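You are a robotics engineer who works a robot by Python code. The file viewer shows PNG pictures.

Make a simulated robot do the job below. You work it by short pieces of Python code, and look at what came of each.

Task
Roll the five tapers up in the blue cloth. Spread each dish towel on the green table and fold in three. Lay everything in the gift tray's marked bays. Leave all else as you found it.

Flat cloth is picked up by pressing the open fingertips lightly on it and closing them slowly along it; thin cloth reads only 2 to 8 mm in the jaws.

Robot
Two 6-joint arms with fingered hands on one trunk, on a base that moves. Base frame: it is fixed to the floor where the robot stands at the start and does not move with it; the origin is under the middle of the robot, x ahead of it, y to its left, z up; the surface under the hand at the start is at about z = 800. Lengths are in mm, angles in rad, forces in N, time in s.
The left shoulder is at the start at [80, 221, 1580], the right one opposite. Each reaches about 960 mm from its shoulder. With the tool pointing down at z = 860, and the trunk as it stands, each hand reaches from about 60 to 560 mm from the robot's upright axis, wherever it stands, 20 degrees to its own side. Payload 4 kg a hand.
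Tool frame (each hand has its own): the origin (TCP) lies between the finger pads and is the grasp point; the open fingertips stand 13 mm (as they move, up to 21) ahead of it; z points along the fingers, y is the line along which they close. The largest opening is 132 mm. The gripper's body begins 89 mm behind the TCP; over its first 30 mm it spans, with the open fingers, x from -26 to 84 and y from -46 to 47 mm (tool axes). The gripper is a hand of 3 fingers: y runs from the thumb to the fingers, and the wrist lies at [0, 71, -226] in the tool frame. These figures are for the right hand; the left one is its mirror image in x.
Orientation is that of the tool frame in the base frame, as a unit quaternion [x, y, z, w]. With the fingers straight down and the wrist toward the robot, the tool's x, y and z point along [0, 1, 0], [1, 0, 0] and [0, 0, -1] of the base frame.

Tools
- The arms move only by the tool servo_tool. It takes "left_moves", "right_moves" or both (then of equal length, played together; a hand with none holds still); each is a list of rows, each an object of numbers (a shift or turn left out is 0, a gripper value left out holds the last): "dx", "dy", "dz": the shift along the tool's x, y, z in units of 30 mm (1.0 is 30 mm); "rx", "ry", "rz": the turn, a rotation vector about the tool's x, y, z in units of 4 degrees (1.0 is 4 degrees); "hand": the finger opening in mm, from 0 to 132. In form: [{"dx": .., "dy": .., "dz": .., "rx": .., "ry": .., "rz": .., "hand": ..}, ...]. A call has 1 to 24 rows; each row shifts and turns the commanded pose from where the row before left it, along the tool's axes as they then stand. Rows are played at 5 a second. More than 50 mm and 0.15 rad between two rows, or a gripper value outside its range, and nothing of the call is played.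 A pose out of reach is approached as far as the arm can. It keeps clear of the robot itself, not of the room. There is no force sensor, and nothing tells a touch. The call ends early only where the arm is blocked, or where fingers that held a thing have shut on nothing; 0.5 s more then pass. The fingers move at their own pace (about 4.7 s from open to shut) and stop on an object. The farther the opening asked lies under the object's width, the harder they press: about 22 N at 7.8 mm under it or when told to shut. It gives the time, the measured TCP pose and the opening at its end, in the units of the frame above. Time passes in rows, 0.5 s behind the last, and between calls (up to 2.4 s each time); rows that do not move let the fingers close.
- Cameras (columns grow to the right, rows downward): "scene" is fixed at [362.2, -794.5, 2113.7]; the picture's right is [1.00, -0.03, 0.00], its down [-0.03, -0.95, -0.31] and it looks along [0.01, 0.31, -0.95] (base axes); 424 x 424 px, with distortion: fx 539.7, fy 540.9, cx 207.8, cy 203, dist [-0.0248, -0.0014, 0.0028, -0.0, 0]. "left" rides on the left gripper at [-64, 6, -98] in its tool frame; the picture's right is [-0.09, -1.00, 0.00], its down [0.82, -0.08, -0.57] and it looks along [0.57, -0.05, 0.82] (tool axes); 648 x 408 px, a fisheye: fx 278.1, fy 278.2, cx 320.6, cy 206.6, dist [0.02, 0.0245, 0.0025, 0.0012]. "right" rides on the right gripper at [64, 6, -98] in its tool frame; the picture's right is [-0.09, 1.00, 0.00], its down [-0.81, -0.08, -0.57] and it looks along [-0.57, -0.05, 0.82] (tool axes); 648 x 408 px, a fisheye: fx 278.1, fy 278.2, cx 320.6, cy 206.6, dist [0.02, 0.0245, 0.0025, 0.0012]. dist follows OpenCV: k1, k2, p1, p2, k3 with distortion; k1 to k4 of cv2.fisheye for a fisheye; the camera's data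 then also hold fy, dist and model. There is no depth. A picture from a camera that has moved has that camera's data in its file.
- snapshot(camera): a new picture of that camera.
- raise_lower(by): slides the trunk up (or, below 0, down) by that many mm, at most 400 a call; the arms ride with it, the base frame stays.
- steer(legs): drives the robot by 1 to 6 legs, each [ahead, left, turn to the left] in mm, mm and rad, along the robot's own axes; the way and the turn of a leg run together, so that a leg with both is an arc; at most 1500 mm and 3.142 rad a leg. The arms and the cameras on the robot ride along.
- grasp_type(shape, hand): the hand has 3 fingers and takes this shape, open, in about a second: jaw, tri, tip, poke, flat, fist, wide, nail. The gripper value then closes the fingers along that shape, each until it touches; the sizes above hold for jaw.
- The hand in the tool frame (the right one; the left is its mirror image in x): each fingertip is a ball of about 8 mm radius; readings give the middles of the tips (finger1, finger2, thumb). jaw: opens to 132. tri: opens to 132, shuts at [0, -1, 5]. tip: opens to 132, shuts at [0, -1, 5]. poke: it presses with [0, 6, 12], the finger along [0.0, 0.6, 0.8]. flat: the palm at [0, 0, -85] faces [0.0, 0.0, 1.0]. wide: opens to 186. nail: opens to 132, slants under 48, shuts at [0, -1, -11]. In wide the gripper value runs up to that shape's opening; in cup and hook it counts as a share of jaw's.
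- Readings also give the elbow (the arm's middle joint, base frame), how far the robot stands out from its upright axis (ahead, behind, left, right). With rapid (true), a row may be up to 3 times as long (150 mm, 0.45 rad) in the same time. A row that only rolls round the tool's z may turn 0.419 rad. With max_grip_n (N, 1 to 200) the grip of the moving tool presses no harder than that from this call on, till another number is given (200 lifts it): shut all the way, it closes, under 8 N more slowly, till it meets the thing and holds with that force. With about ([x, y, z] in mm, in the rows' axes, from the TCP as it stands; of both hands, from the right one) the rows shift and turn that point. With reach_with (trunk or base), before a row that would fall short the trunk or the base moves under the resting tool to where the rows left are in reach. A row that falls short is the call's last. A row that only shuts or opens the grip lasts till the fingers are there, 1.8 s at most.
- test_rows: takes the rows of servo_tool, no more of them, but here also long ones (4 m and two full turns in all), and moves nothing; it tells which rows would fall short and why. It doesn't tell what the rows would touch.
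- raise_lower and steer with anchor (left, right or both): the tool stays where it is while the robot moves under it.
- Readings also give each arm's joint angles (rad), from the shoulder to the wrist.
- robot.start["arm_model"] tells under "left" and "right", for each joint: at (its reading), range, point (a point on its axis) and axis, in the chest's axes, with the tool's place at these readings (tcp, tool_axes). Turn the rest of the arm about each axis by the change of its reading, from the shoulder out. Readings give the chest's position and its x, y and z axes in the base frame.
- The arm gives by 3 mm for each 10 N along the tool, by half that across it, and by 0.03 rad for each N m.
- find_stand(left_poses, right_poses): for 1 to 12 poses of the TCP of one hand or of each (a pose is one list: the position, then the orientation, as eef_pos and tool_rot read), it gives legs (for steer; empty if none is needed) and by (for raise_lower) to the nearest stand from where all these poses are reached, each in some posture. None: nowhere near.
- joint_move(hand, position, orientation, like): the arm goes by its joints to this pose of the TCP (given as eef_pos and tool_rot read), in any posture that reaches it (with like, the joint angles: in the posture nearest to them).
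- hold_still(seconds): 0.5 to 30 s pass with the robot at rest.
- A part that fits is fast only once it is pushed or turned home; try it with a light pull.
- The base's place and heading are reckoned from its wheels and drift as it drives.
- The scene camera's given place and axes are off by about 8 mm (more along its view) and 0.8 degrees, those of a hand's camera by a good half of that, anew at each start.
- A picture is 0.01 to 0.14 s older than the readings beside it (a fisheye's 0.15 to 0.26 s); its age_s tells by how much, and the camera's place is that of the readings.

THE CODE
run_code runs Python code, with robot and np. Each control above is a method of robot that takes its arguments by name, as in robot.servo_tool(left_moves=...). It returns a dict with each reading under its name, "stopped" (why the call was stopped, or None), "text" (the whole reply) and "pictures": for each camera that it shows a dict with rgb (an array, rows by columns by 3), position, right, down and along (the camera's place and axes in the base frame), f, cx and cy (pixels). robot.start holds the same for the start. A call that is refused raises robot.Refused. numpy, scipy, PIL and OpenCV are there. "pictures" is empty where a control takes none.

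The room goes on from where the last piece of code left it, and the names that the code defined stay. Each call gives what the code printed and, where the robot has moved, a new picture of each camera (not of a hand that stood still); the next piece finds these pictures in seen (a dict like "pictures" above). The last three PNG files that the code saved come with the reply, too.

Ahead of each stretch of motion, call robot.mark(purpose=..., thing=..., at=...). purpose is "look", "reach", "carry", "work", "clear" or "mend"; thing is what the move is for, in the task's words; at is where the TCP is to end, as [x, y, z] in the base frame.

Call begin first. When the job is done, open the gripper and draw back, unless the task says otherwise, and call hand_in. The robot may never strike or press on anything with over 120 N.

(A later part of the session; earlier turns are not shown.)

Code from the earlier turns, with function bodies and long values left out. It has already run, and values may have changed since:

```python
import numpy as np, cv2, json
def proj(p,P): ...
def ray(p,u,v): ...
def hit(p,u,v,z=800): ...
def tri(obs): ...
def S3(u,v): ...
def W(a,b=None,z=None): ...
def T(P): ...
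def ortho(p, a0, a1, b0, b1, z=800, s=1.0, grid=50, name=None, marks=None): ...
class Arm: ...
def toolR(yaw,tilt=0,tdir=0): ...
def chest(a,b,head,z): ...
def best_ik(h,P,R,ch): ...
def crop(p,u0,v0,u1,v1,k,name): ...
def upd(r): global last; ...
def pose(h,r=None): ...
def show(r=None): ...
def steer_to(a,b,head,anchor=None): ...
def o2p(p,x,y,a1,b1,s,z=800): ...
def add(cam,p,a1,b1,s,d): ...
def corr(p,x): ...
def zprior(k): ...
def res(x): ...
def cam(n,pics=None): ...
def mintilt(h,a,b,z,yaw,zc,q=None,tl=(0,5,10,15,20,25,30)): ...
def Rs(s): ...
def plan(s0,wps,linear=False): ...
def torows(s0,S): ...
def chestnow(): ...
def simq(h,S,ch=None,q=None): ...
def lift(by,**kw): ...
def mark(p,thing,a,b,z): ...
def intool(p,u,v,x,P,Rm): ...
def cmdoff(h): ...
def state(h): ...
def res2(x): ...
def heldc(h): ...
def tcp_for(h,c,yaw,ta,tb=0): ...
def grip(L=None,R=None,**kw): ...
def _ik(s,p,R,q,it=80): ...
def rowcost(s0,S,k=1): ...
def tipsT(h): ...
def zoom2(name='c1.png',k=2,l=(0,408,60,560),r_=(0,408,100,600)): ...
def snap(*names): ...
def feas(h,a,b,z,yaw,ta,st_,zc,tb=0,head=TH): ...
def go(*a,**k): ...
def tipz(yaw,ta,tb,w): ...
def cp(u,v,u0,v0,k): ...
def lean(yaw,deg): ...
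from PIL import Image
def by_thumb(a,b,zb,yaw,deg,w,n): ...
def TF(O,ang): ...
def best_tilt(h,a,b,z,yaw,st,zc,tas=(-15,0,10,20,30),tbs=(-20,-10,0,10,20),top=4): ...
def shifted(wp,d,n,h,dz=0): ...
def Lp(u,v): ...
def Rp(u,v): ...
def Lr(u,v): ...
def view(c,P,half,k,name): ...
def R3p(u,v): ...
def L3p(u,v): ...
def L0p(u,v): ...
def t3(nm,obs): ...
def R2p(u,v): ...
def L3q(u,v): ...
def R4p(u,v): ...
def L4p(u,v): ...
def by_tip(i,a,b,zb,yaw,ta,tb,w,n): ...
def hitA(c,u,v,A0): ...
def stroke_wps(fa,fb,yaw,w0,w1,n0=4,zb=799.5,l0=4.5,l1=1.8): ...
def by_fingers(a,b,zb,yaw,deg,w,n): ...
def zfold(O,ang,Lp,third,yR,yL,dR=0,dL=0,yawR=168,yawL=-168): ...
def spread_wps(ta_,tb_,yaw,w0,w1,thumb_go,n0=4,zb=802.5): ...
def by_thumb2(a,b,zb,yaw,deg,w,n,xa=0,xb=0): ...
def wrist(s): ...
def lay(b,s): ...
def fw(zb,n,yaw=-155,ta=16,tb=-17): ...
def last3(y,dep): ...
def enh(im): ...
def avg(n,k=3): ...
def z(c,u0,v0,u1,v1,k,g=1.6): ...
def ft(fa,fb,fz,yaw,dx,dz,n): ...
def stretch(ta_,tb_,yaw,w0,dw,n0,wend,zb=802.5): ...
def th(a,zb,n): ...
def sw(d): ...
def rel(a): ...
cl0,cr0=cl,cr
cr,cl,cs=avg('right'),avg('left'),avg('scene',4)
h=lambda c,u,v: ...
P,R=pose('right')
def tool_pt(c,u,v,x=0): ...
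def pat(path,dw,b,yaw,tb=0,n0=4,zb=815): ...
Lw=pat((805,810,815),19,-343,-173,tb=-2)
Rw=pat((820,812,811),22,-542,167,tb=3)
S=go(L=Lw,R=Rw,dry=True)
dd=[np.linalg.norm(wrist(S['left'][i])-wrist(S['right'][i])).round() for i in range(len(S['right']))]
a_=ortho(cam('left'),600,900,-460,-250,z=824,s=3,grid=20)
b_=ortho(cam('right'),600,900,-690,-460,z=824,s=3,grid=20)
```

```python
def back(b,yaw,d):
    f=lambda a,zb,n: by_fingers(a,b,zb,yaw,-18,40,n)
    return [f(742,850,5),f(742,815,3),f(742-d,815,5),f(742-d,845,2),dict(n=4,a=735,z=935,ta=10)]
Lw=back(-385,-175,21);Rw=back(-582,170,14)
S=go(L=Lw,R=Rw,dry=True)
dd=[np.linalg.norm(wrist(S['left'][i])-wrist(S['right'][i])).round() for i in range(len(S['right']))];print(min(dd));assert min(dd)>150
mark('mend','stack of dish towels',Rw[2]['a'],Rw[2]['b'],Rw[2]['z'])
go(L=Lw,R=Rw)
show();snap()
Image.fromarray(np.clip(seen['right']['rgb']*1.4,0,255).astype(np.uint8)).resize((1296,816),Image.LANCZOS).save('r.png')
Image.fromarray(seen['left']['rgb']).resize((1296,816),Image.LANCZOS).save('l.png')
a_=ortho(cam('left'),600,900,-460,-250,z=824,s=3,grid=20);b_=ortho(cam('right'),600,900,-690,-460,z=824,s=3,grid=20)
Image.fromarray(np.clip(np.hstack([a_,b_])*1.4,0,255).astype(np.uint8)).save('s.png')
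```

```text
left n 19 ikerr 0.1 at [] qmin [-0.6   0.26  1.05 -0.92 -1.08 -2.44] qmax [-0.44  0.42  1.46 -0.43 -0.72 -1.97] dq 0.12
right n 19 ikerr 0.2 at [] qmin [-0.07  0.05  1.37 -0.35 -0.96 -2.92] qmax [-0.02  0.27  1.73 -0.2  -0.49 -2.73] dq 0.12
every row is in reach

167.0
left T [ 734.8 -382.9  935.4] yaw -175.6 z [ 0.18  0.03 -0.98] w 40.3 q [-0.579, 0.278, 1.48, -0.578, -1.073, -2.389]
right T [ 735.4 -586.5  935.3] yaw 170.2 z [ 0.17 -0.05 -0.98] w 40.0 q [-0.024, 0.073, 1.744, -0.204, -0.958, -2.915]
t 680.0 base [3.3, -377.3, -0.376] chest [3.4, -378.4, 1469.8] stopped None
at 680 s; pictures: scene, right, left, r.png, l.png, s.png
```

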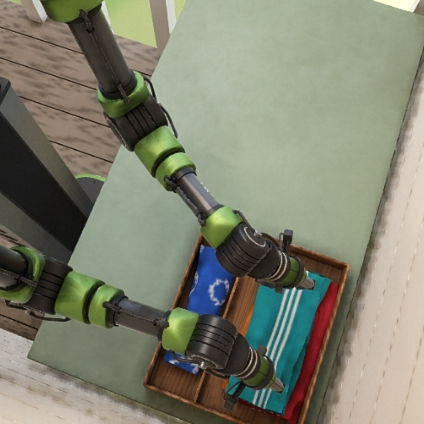

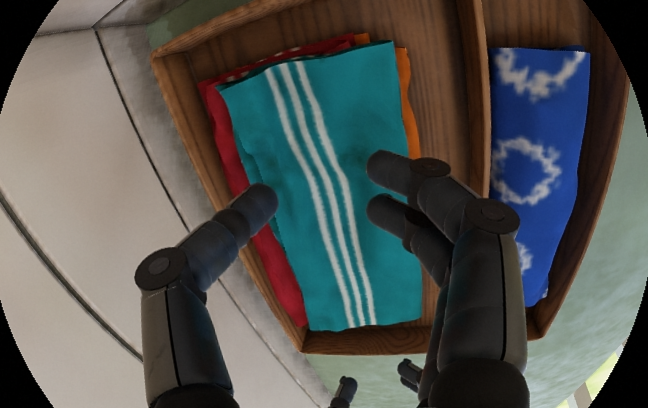

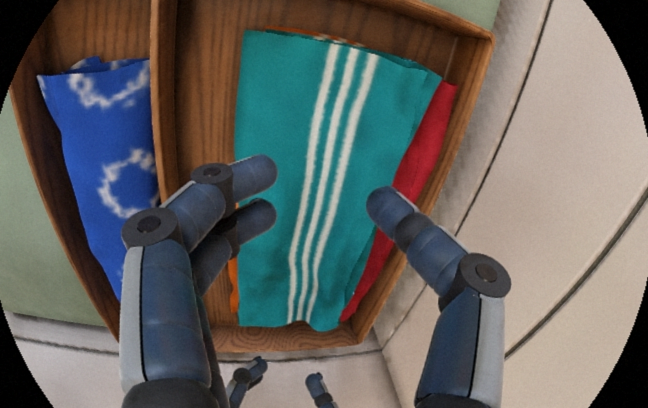

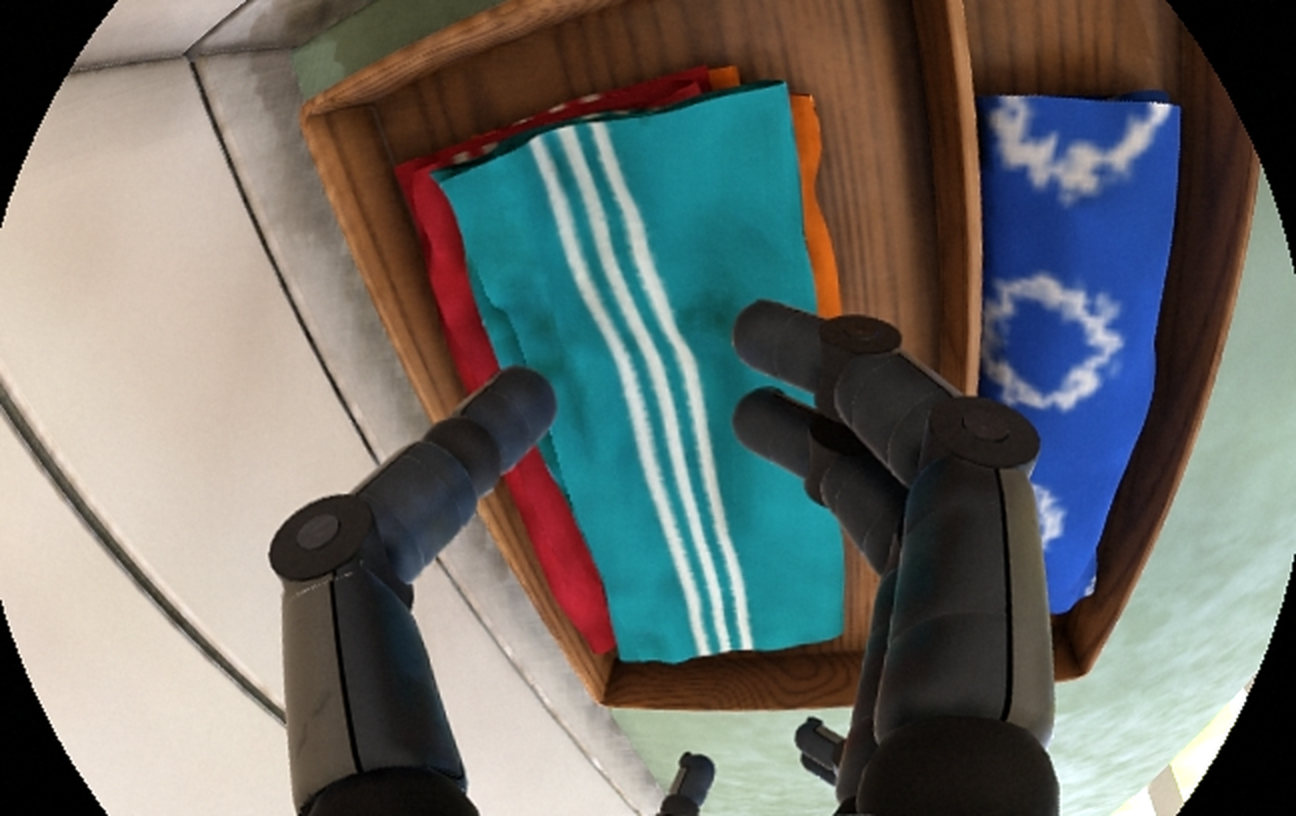

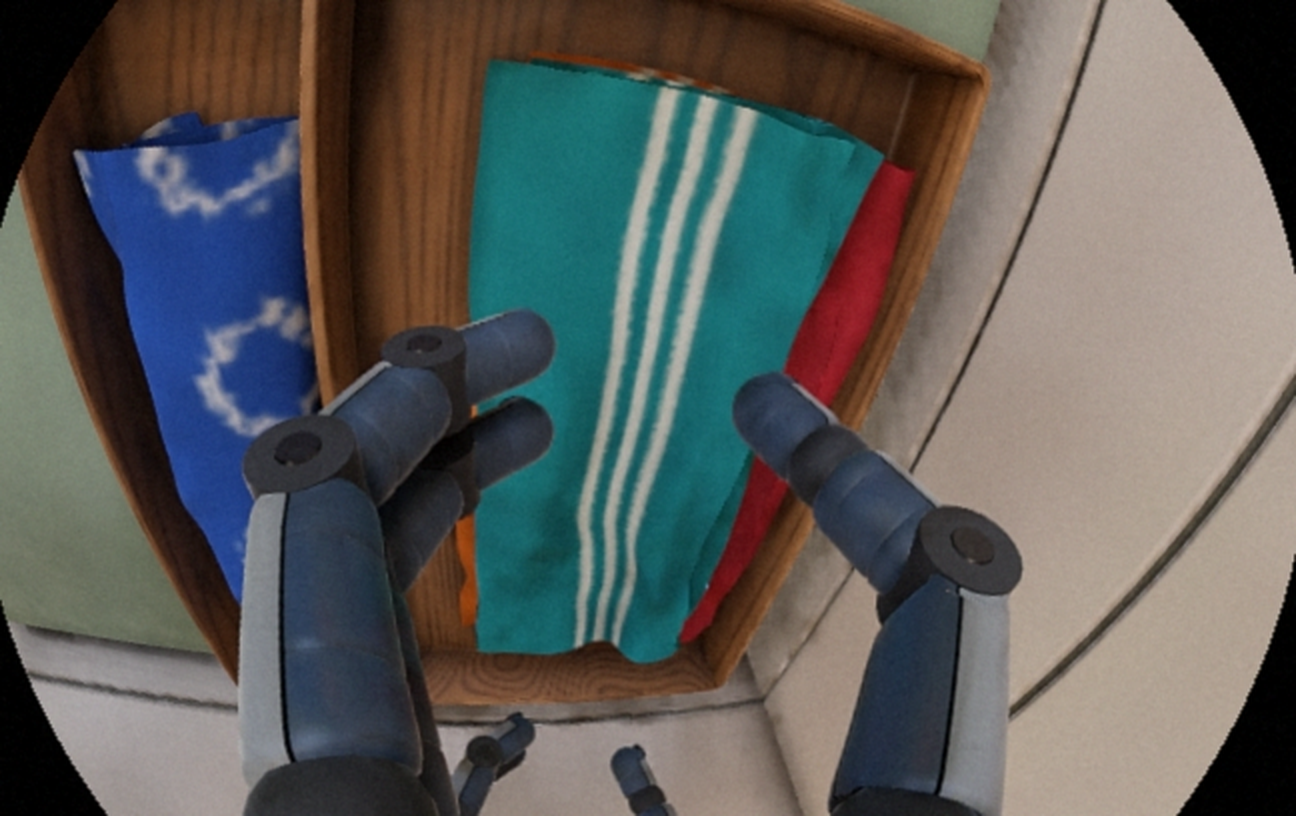

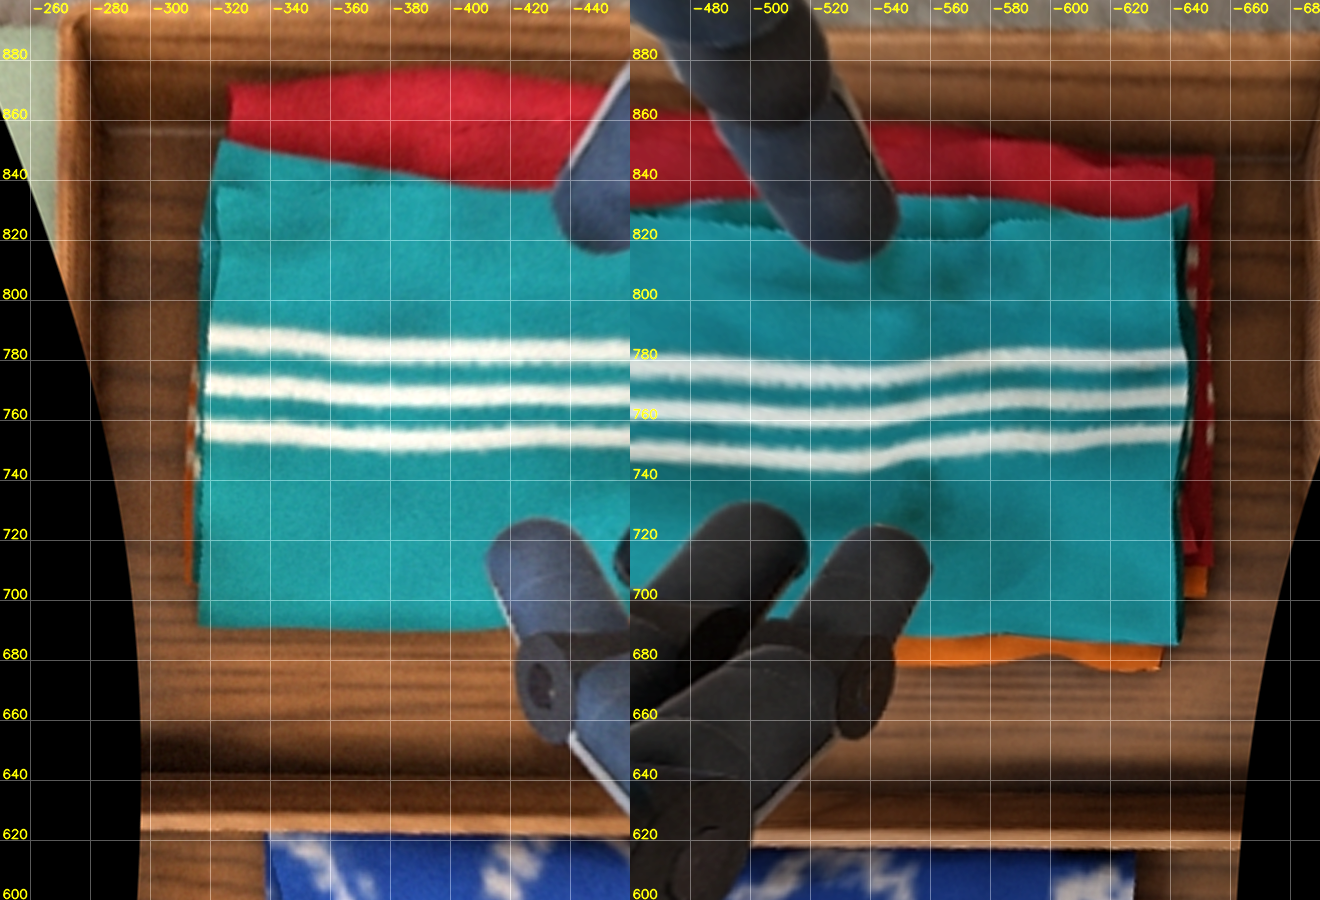

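```python
Lw=[dict(n=3,a=690,z=985),dict(n=8,a=430,b=-215,z=1000,yaw=-140,ta=5,tb=0,h=70)]
Rw=[dict(n=3,a=690,z=985),dict(n=8,a=430,b=-475,z=1000,yaw=140,ta=5,tb=0,h=70)]
S=go(L=Lw,R=Rw,dry=True)
dd=[np.linalg.norm(wrist(S['left'][i])-wrist(S['right'][i])).round() for i in range(len(S['right']))];print(min(dd));assert min(dd)>150
mark('clear','gift tray',430,-475,1000)
go(L=Lw,R=Rw)
show()
cs=avg('scene',4);snap('left','right')
ortho(cs,480,920,-720,-220,z=824,s=2.2,name='s.png');
Image.fromarray(np.hstack([robot.start['pictures']['scene']['rgb'],cs['rgb']])).resize((1696,848),Image.LANCZOS).save('r.png')
Image.fromarray(np.vstack([seen['left']['rgb'],seen['right']['rgb']])).resize((1296,1632),Image.LANCZOS).save('l.png')
```

```text
left n 12 ikerr 0.0 at [] qmin [-0.76 -0.47  1.53 -0.77 -1.75 -2.44] qmax [-0.59  0.27  2.45 -0.56 -1.11 -1.89] dq 0.11
right n 12 ikerr 0.0 at [] qmin [-0.79 -0.46  1.79 -0.78 -1.77 -2.95] qmax [-0.02  0.06  2.44 -0.19 -1.   -1.88] dq 0.17
every row is in reach

166.0
left T [ 429.8 -216.4 1000.8] yaw -139.7 z [ 0.08 -0.   -1.  ] w 69.4 q [-0.766, -0.476, 2.459, -0.766, -1.758, -1.89]
right T [ 429.1 -475.2 1001.1] yaw 139.9 z [ 0.09 -0.   -1.  ] w 68.9 q [-0.805, -0.457, 2.447, -0.782, -1.784, -1.878]
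t 683.7 base [3.3, -377.3, -0.376] chest [1.3, -376.5, 1469.8] stopped None
at 684 s; pictures: scene, right, left, s.png, r.png, l.png
```

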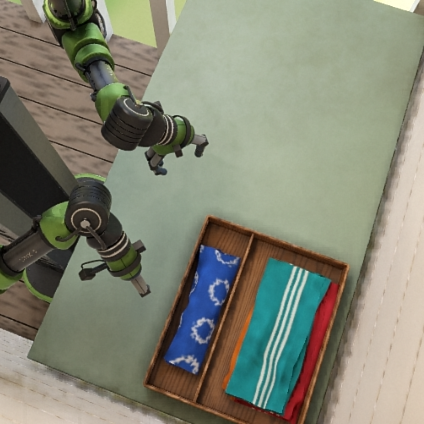

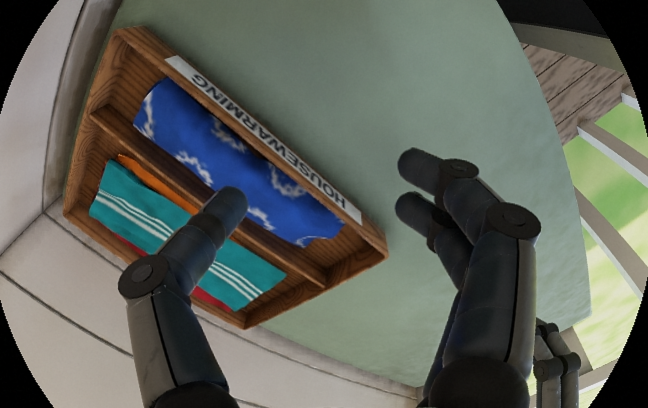

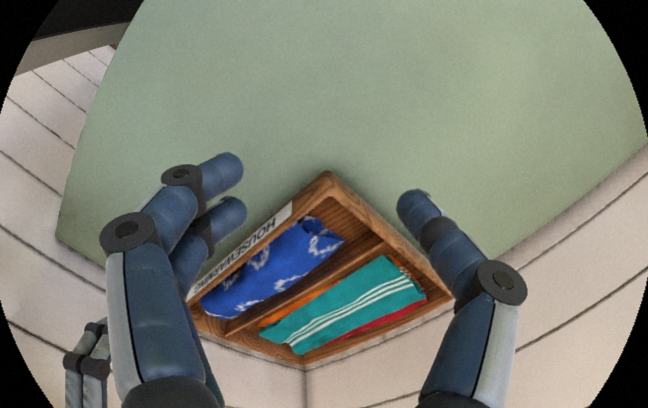

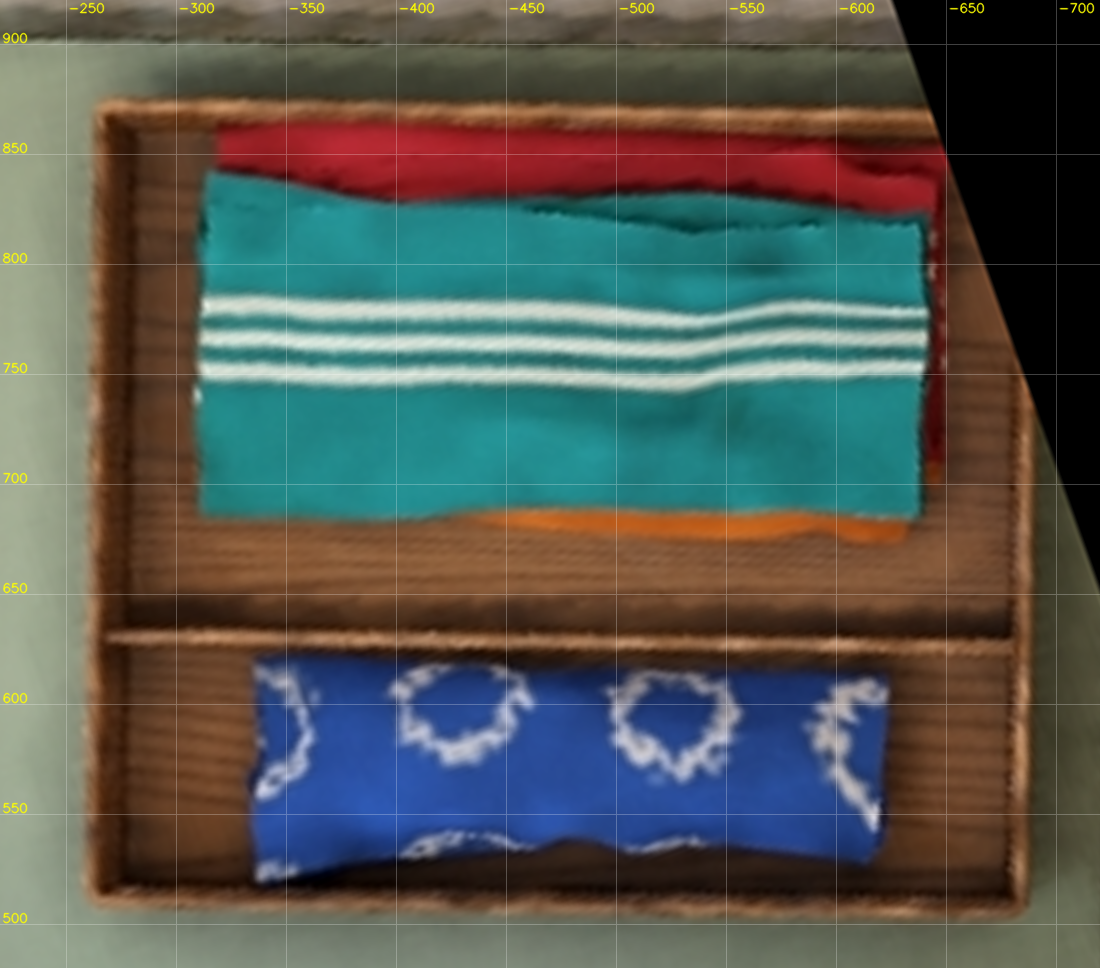

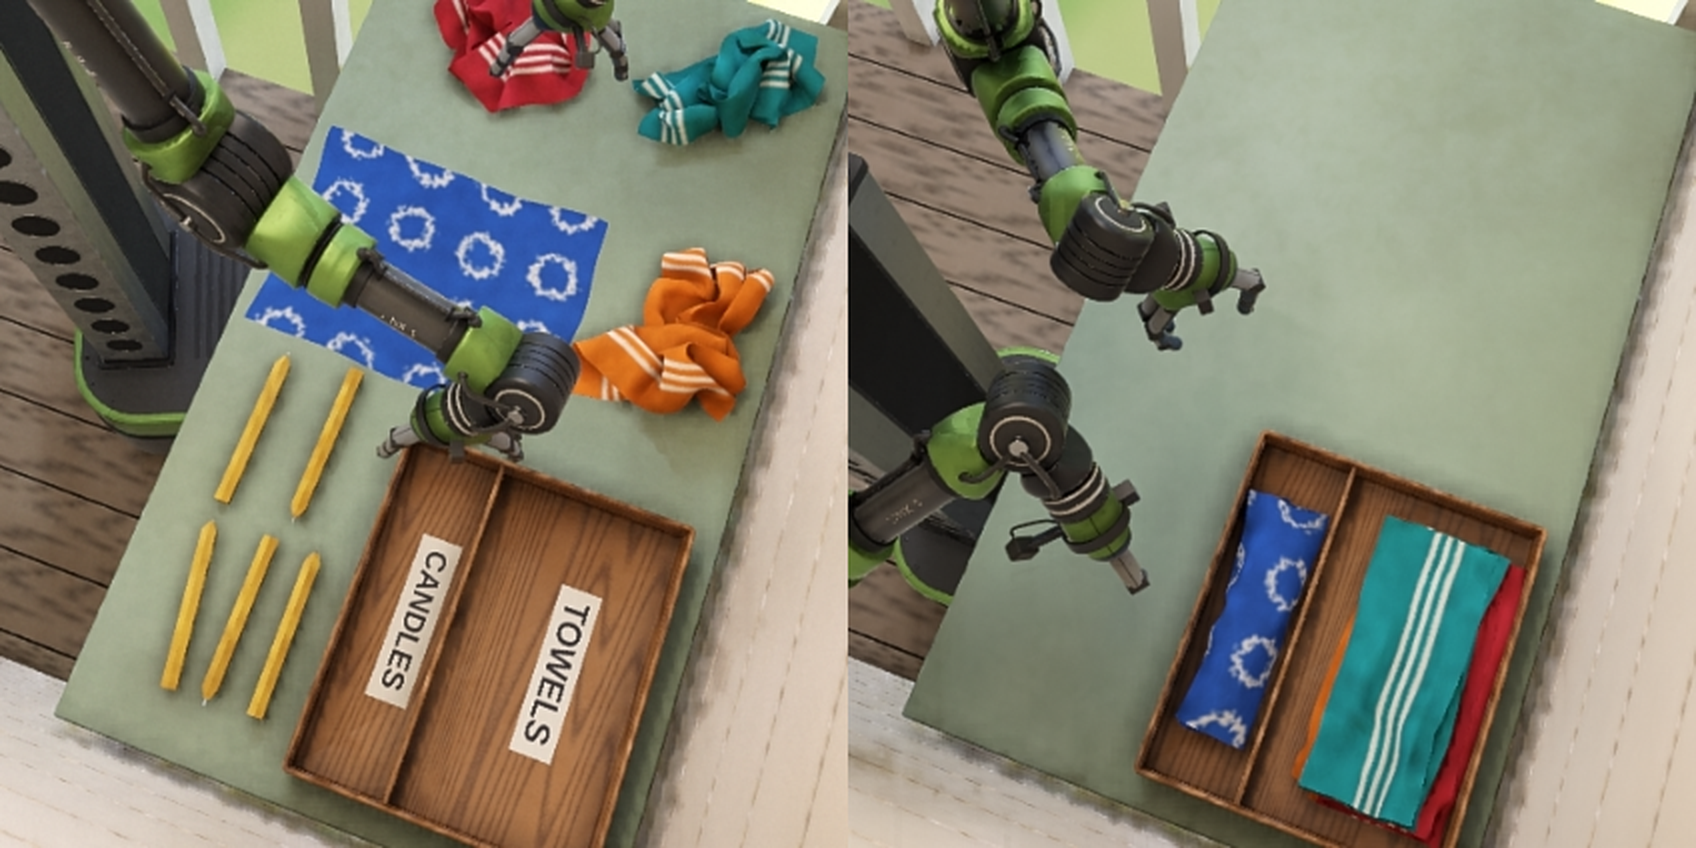

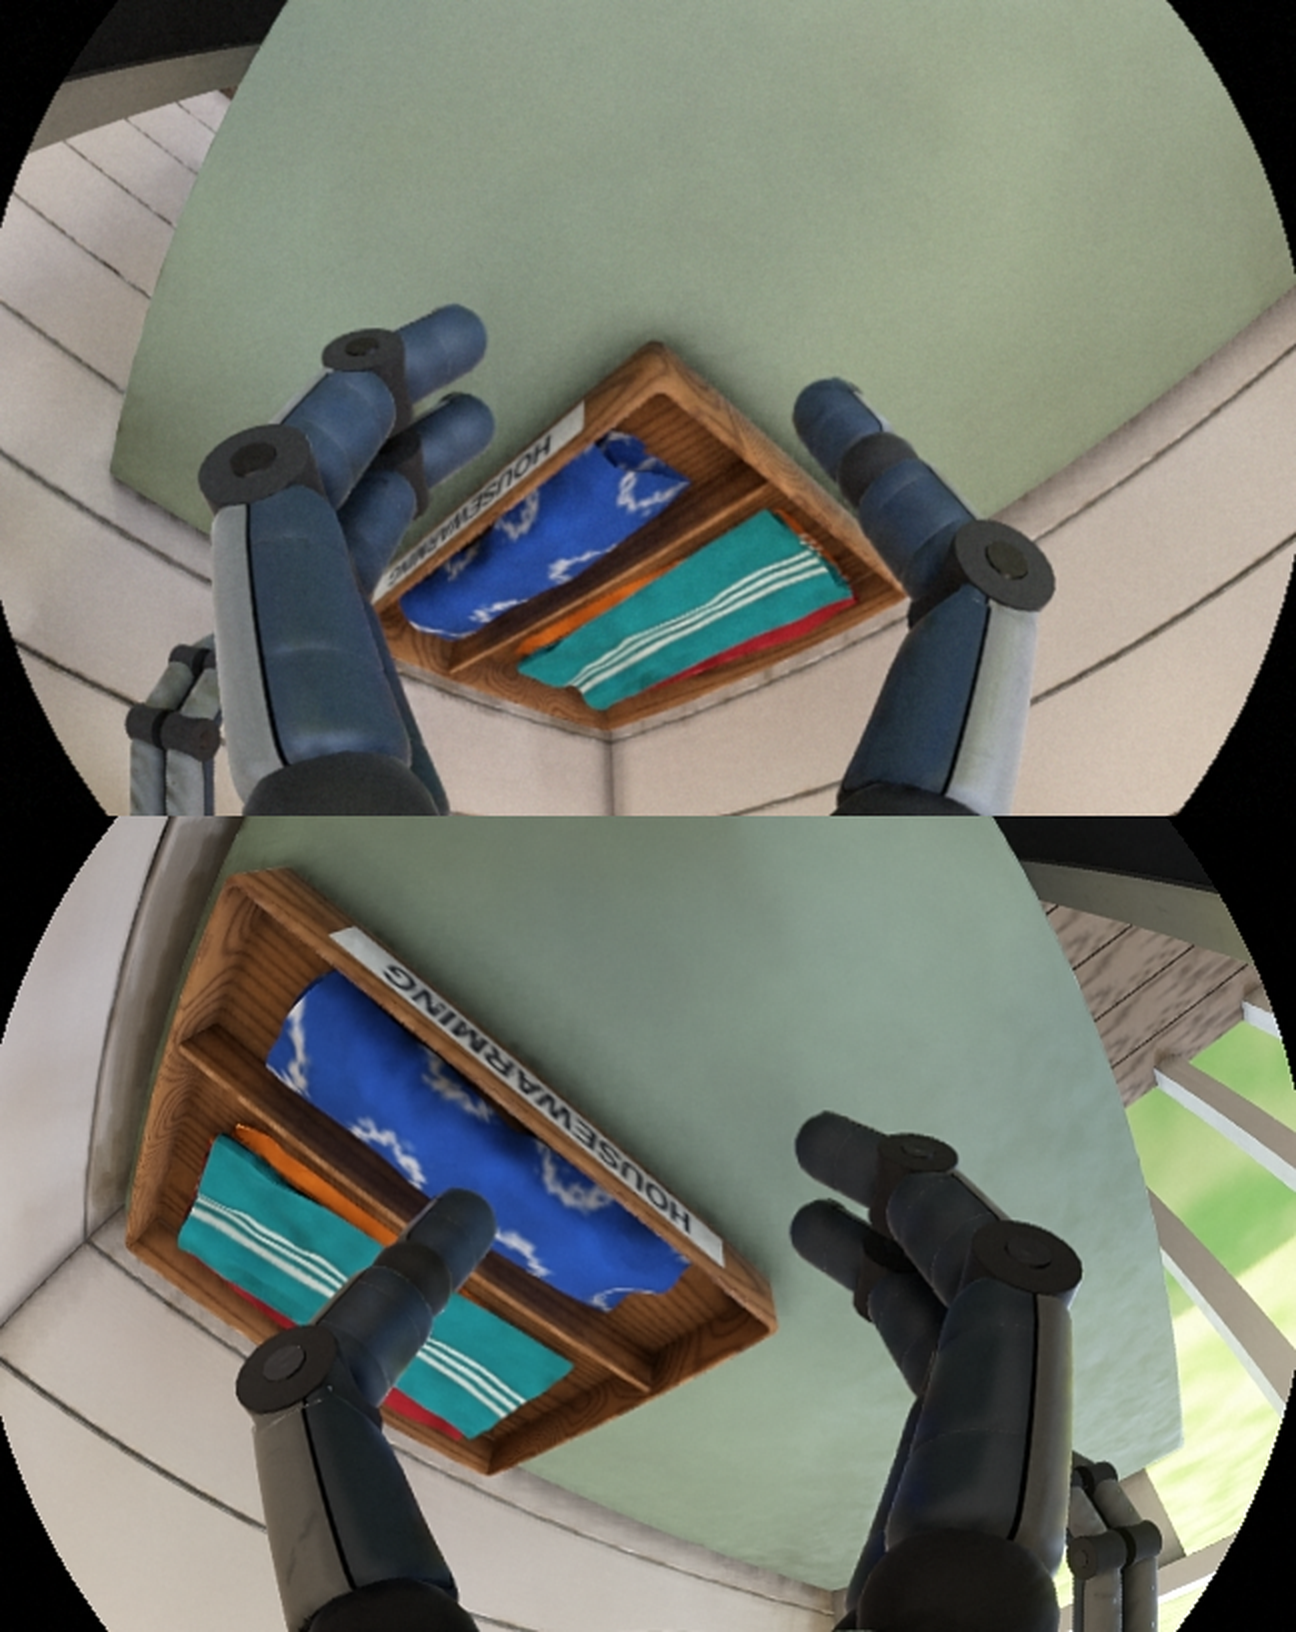

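Request:
hand_in()

```text
Handed in.
```

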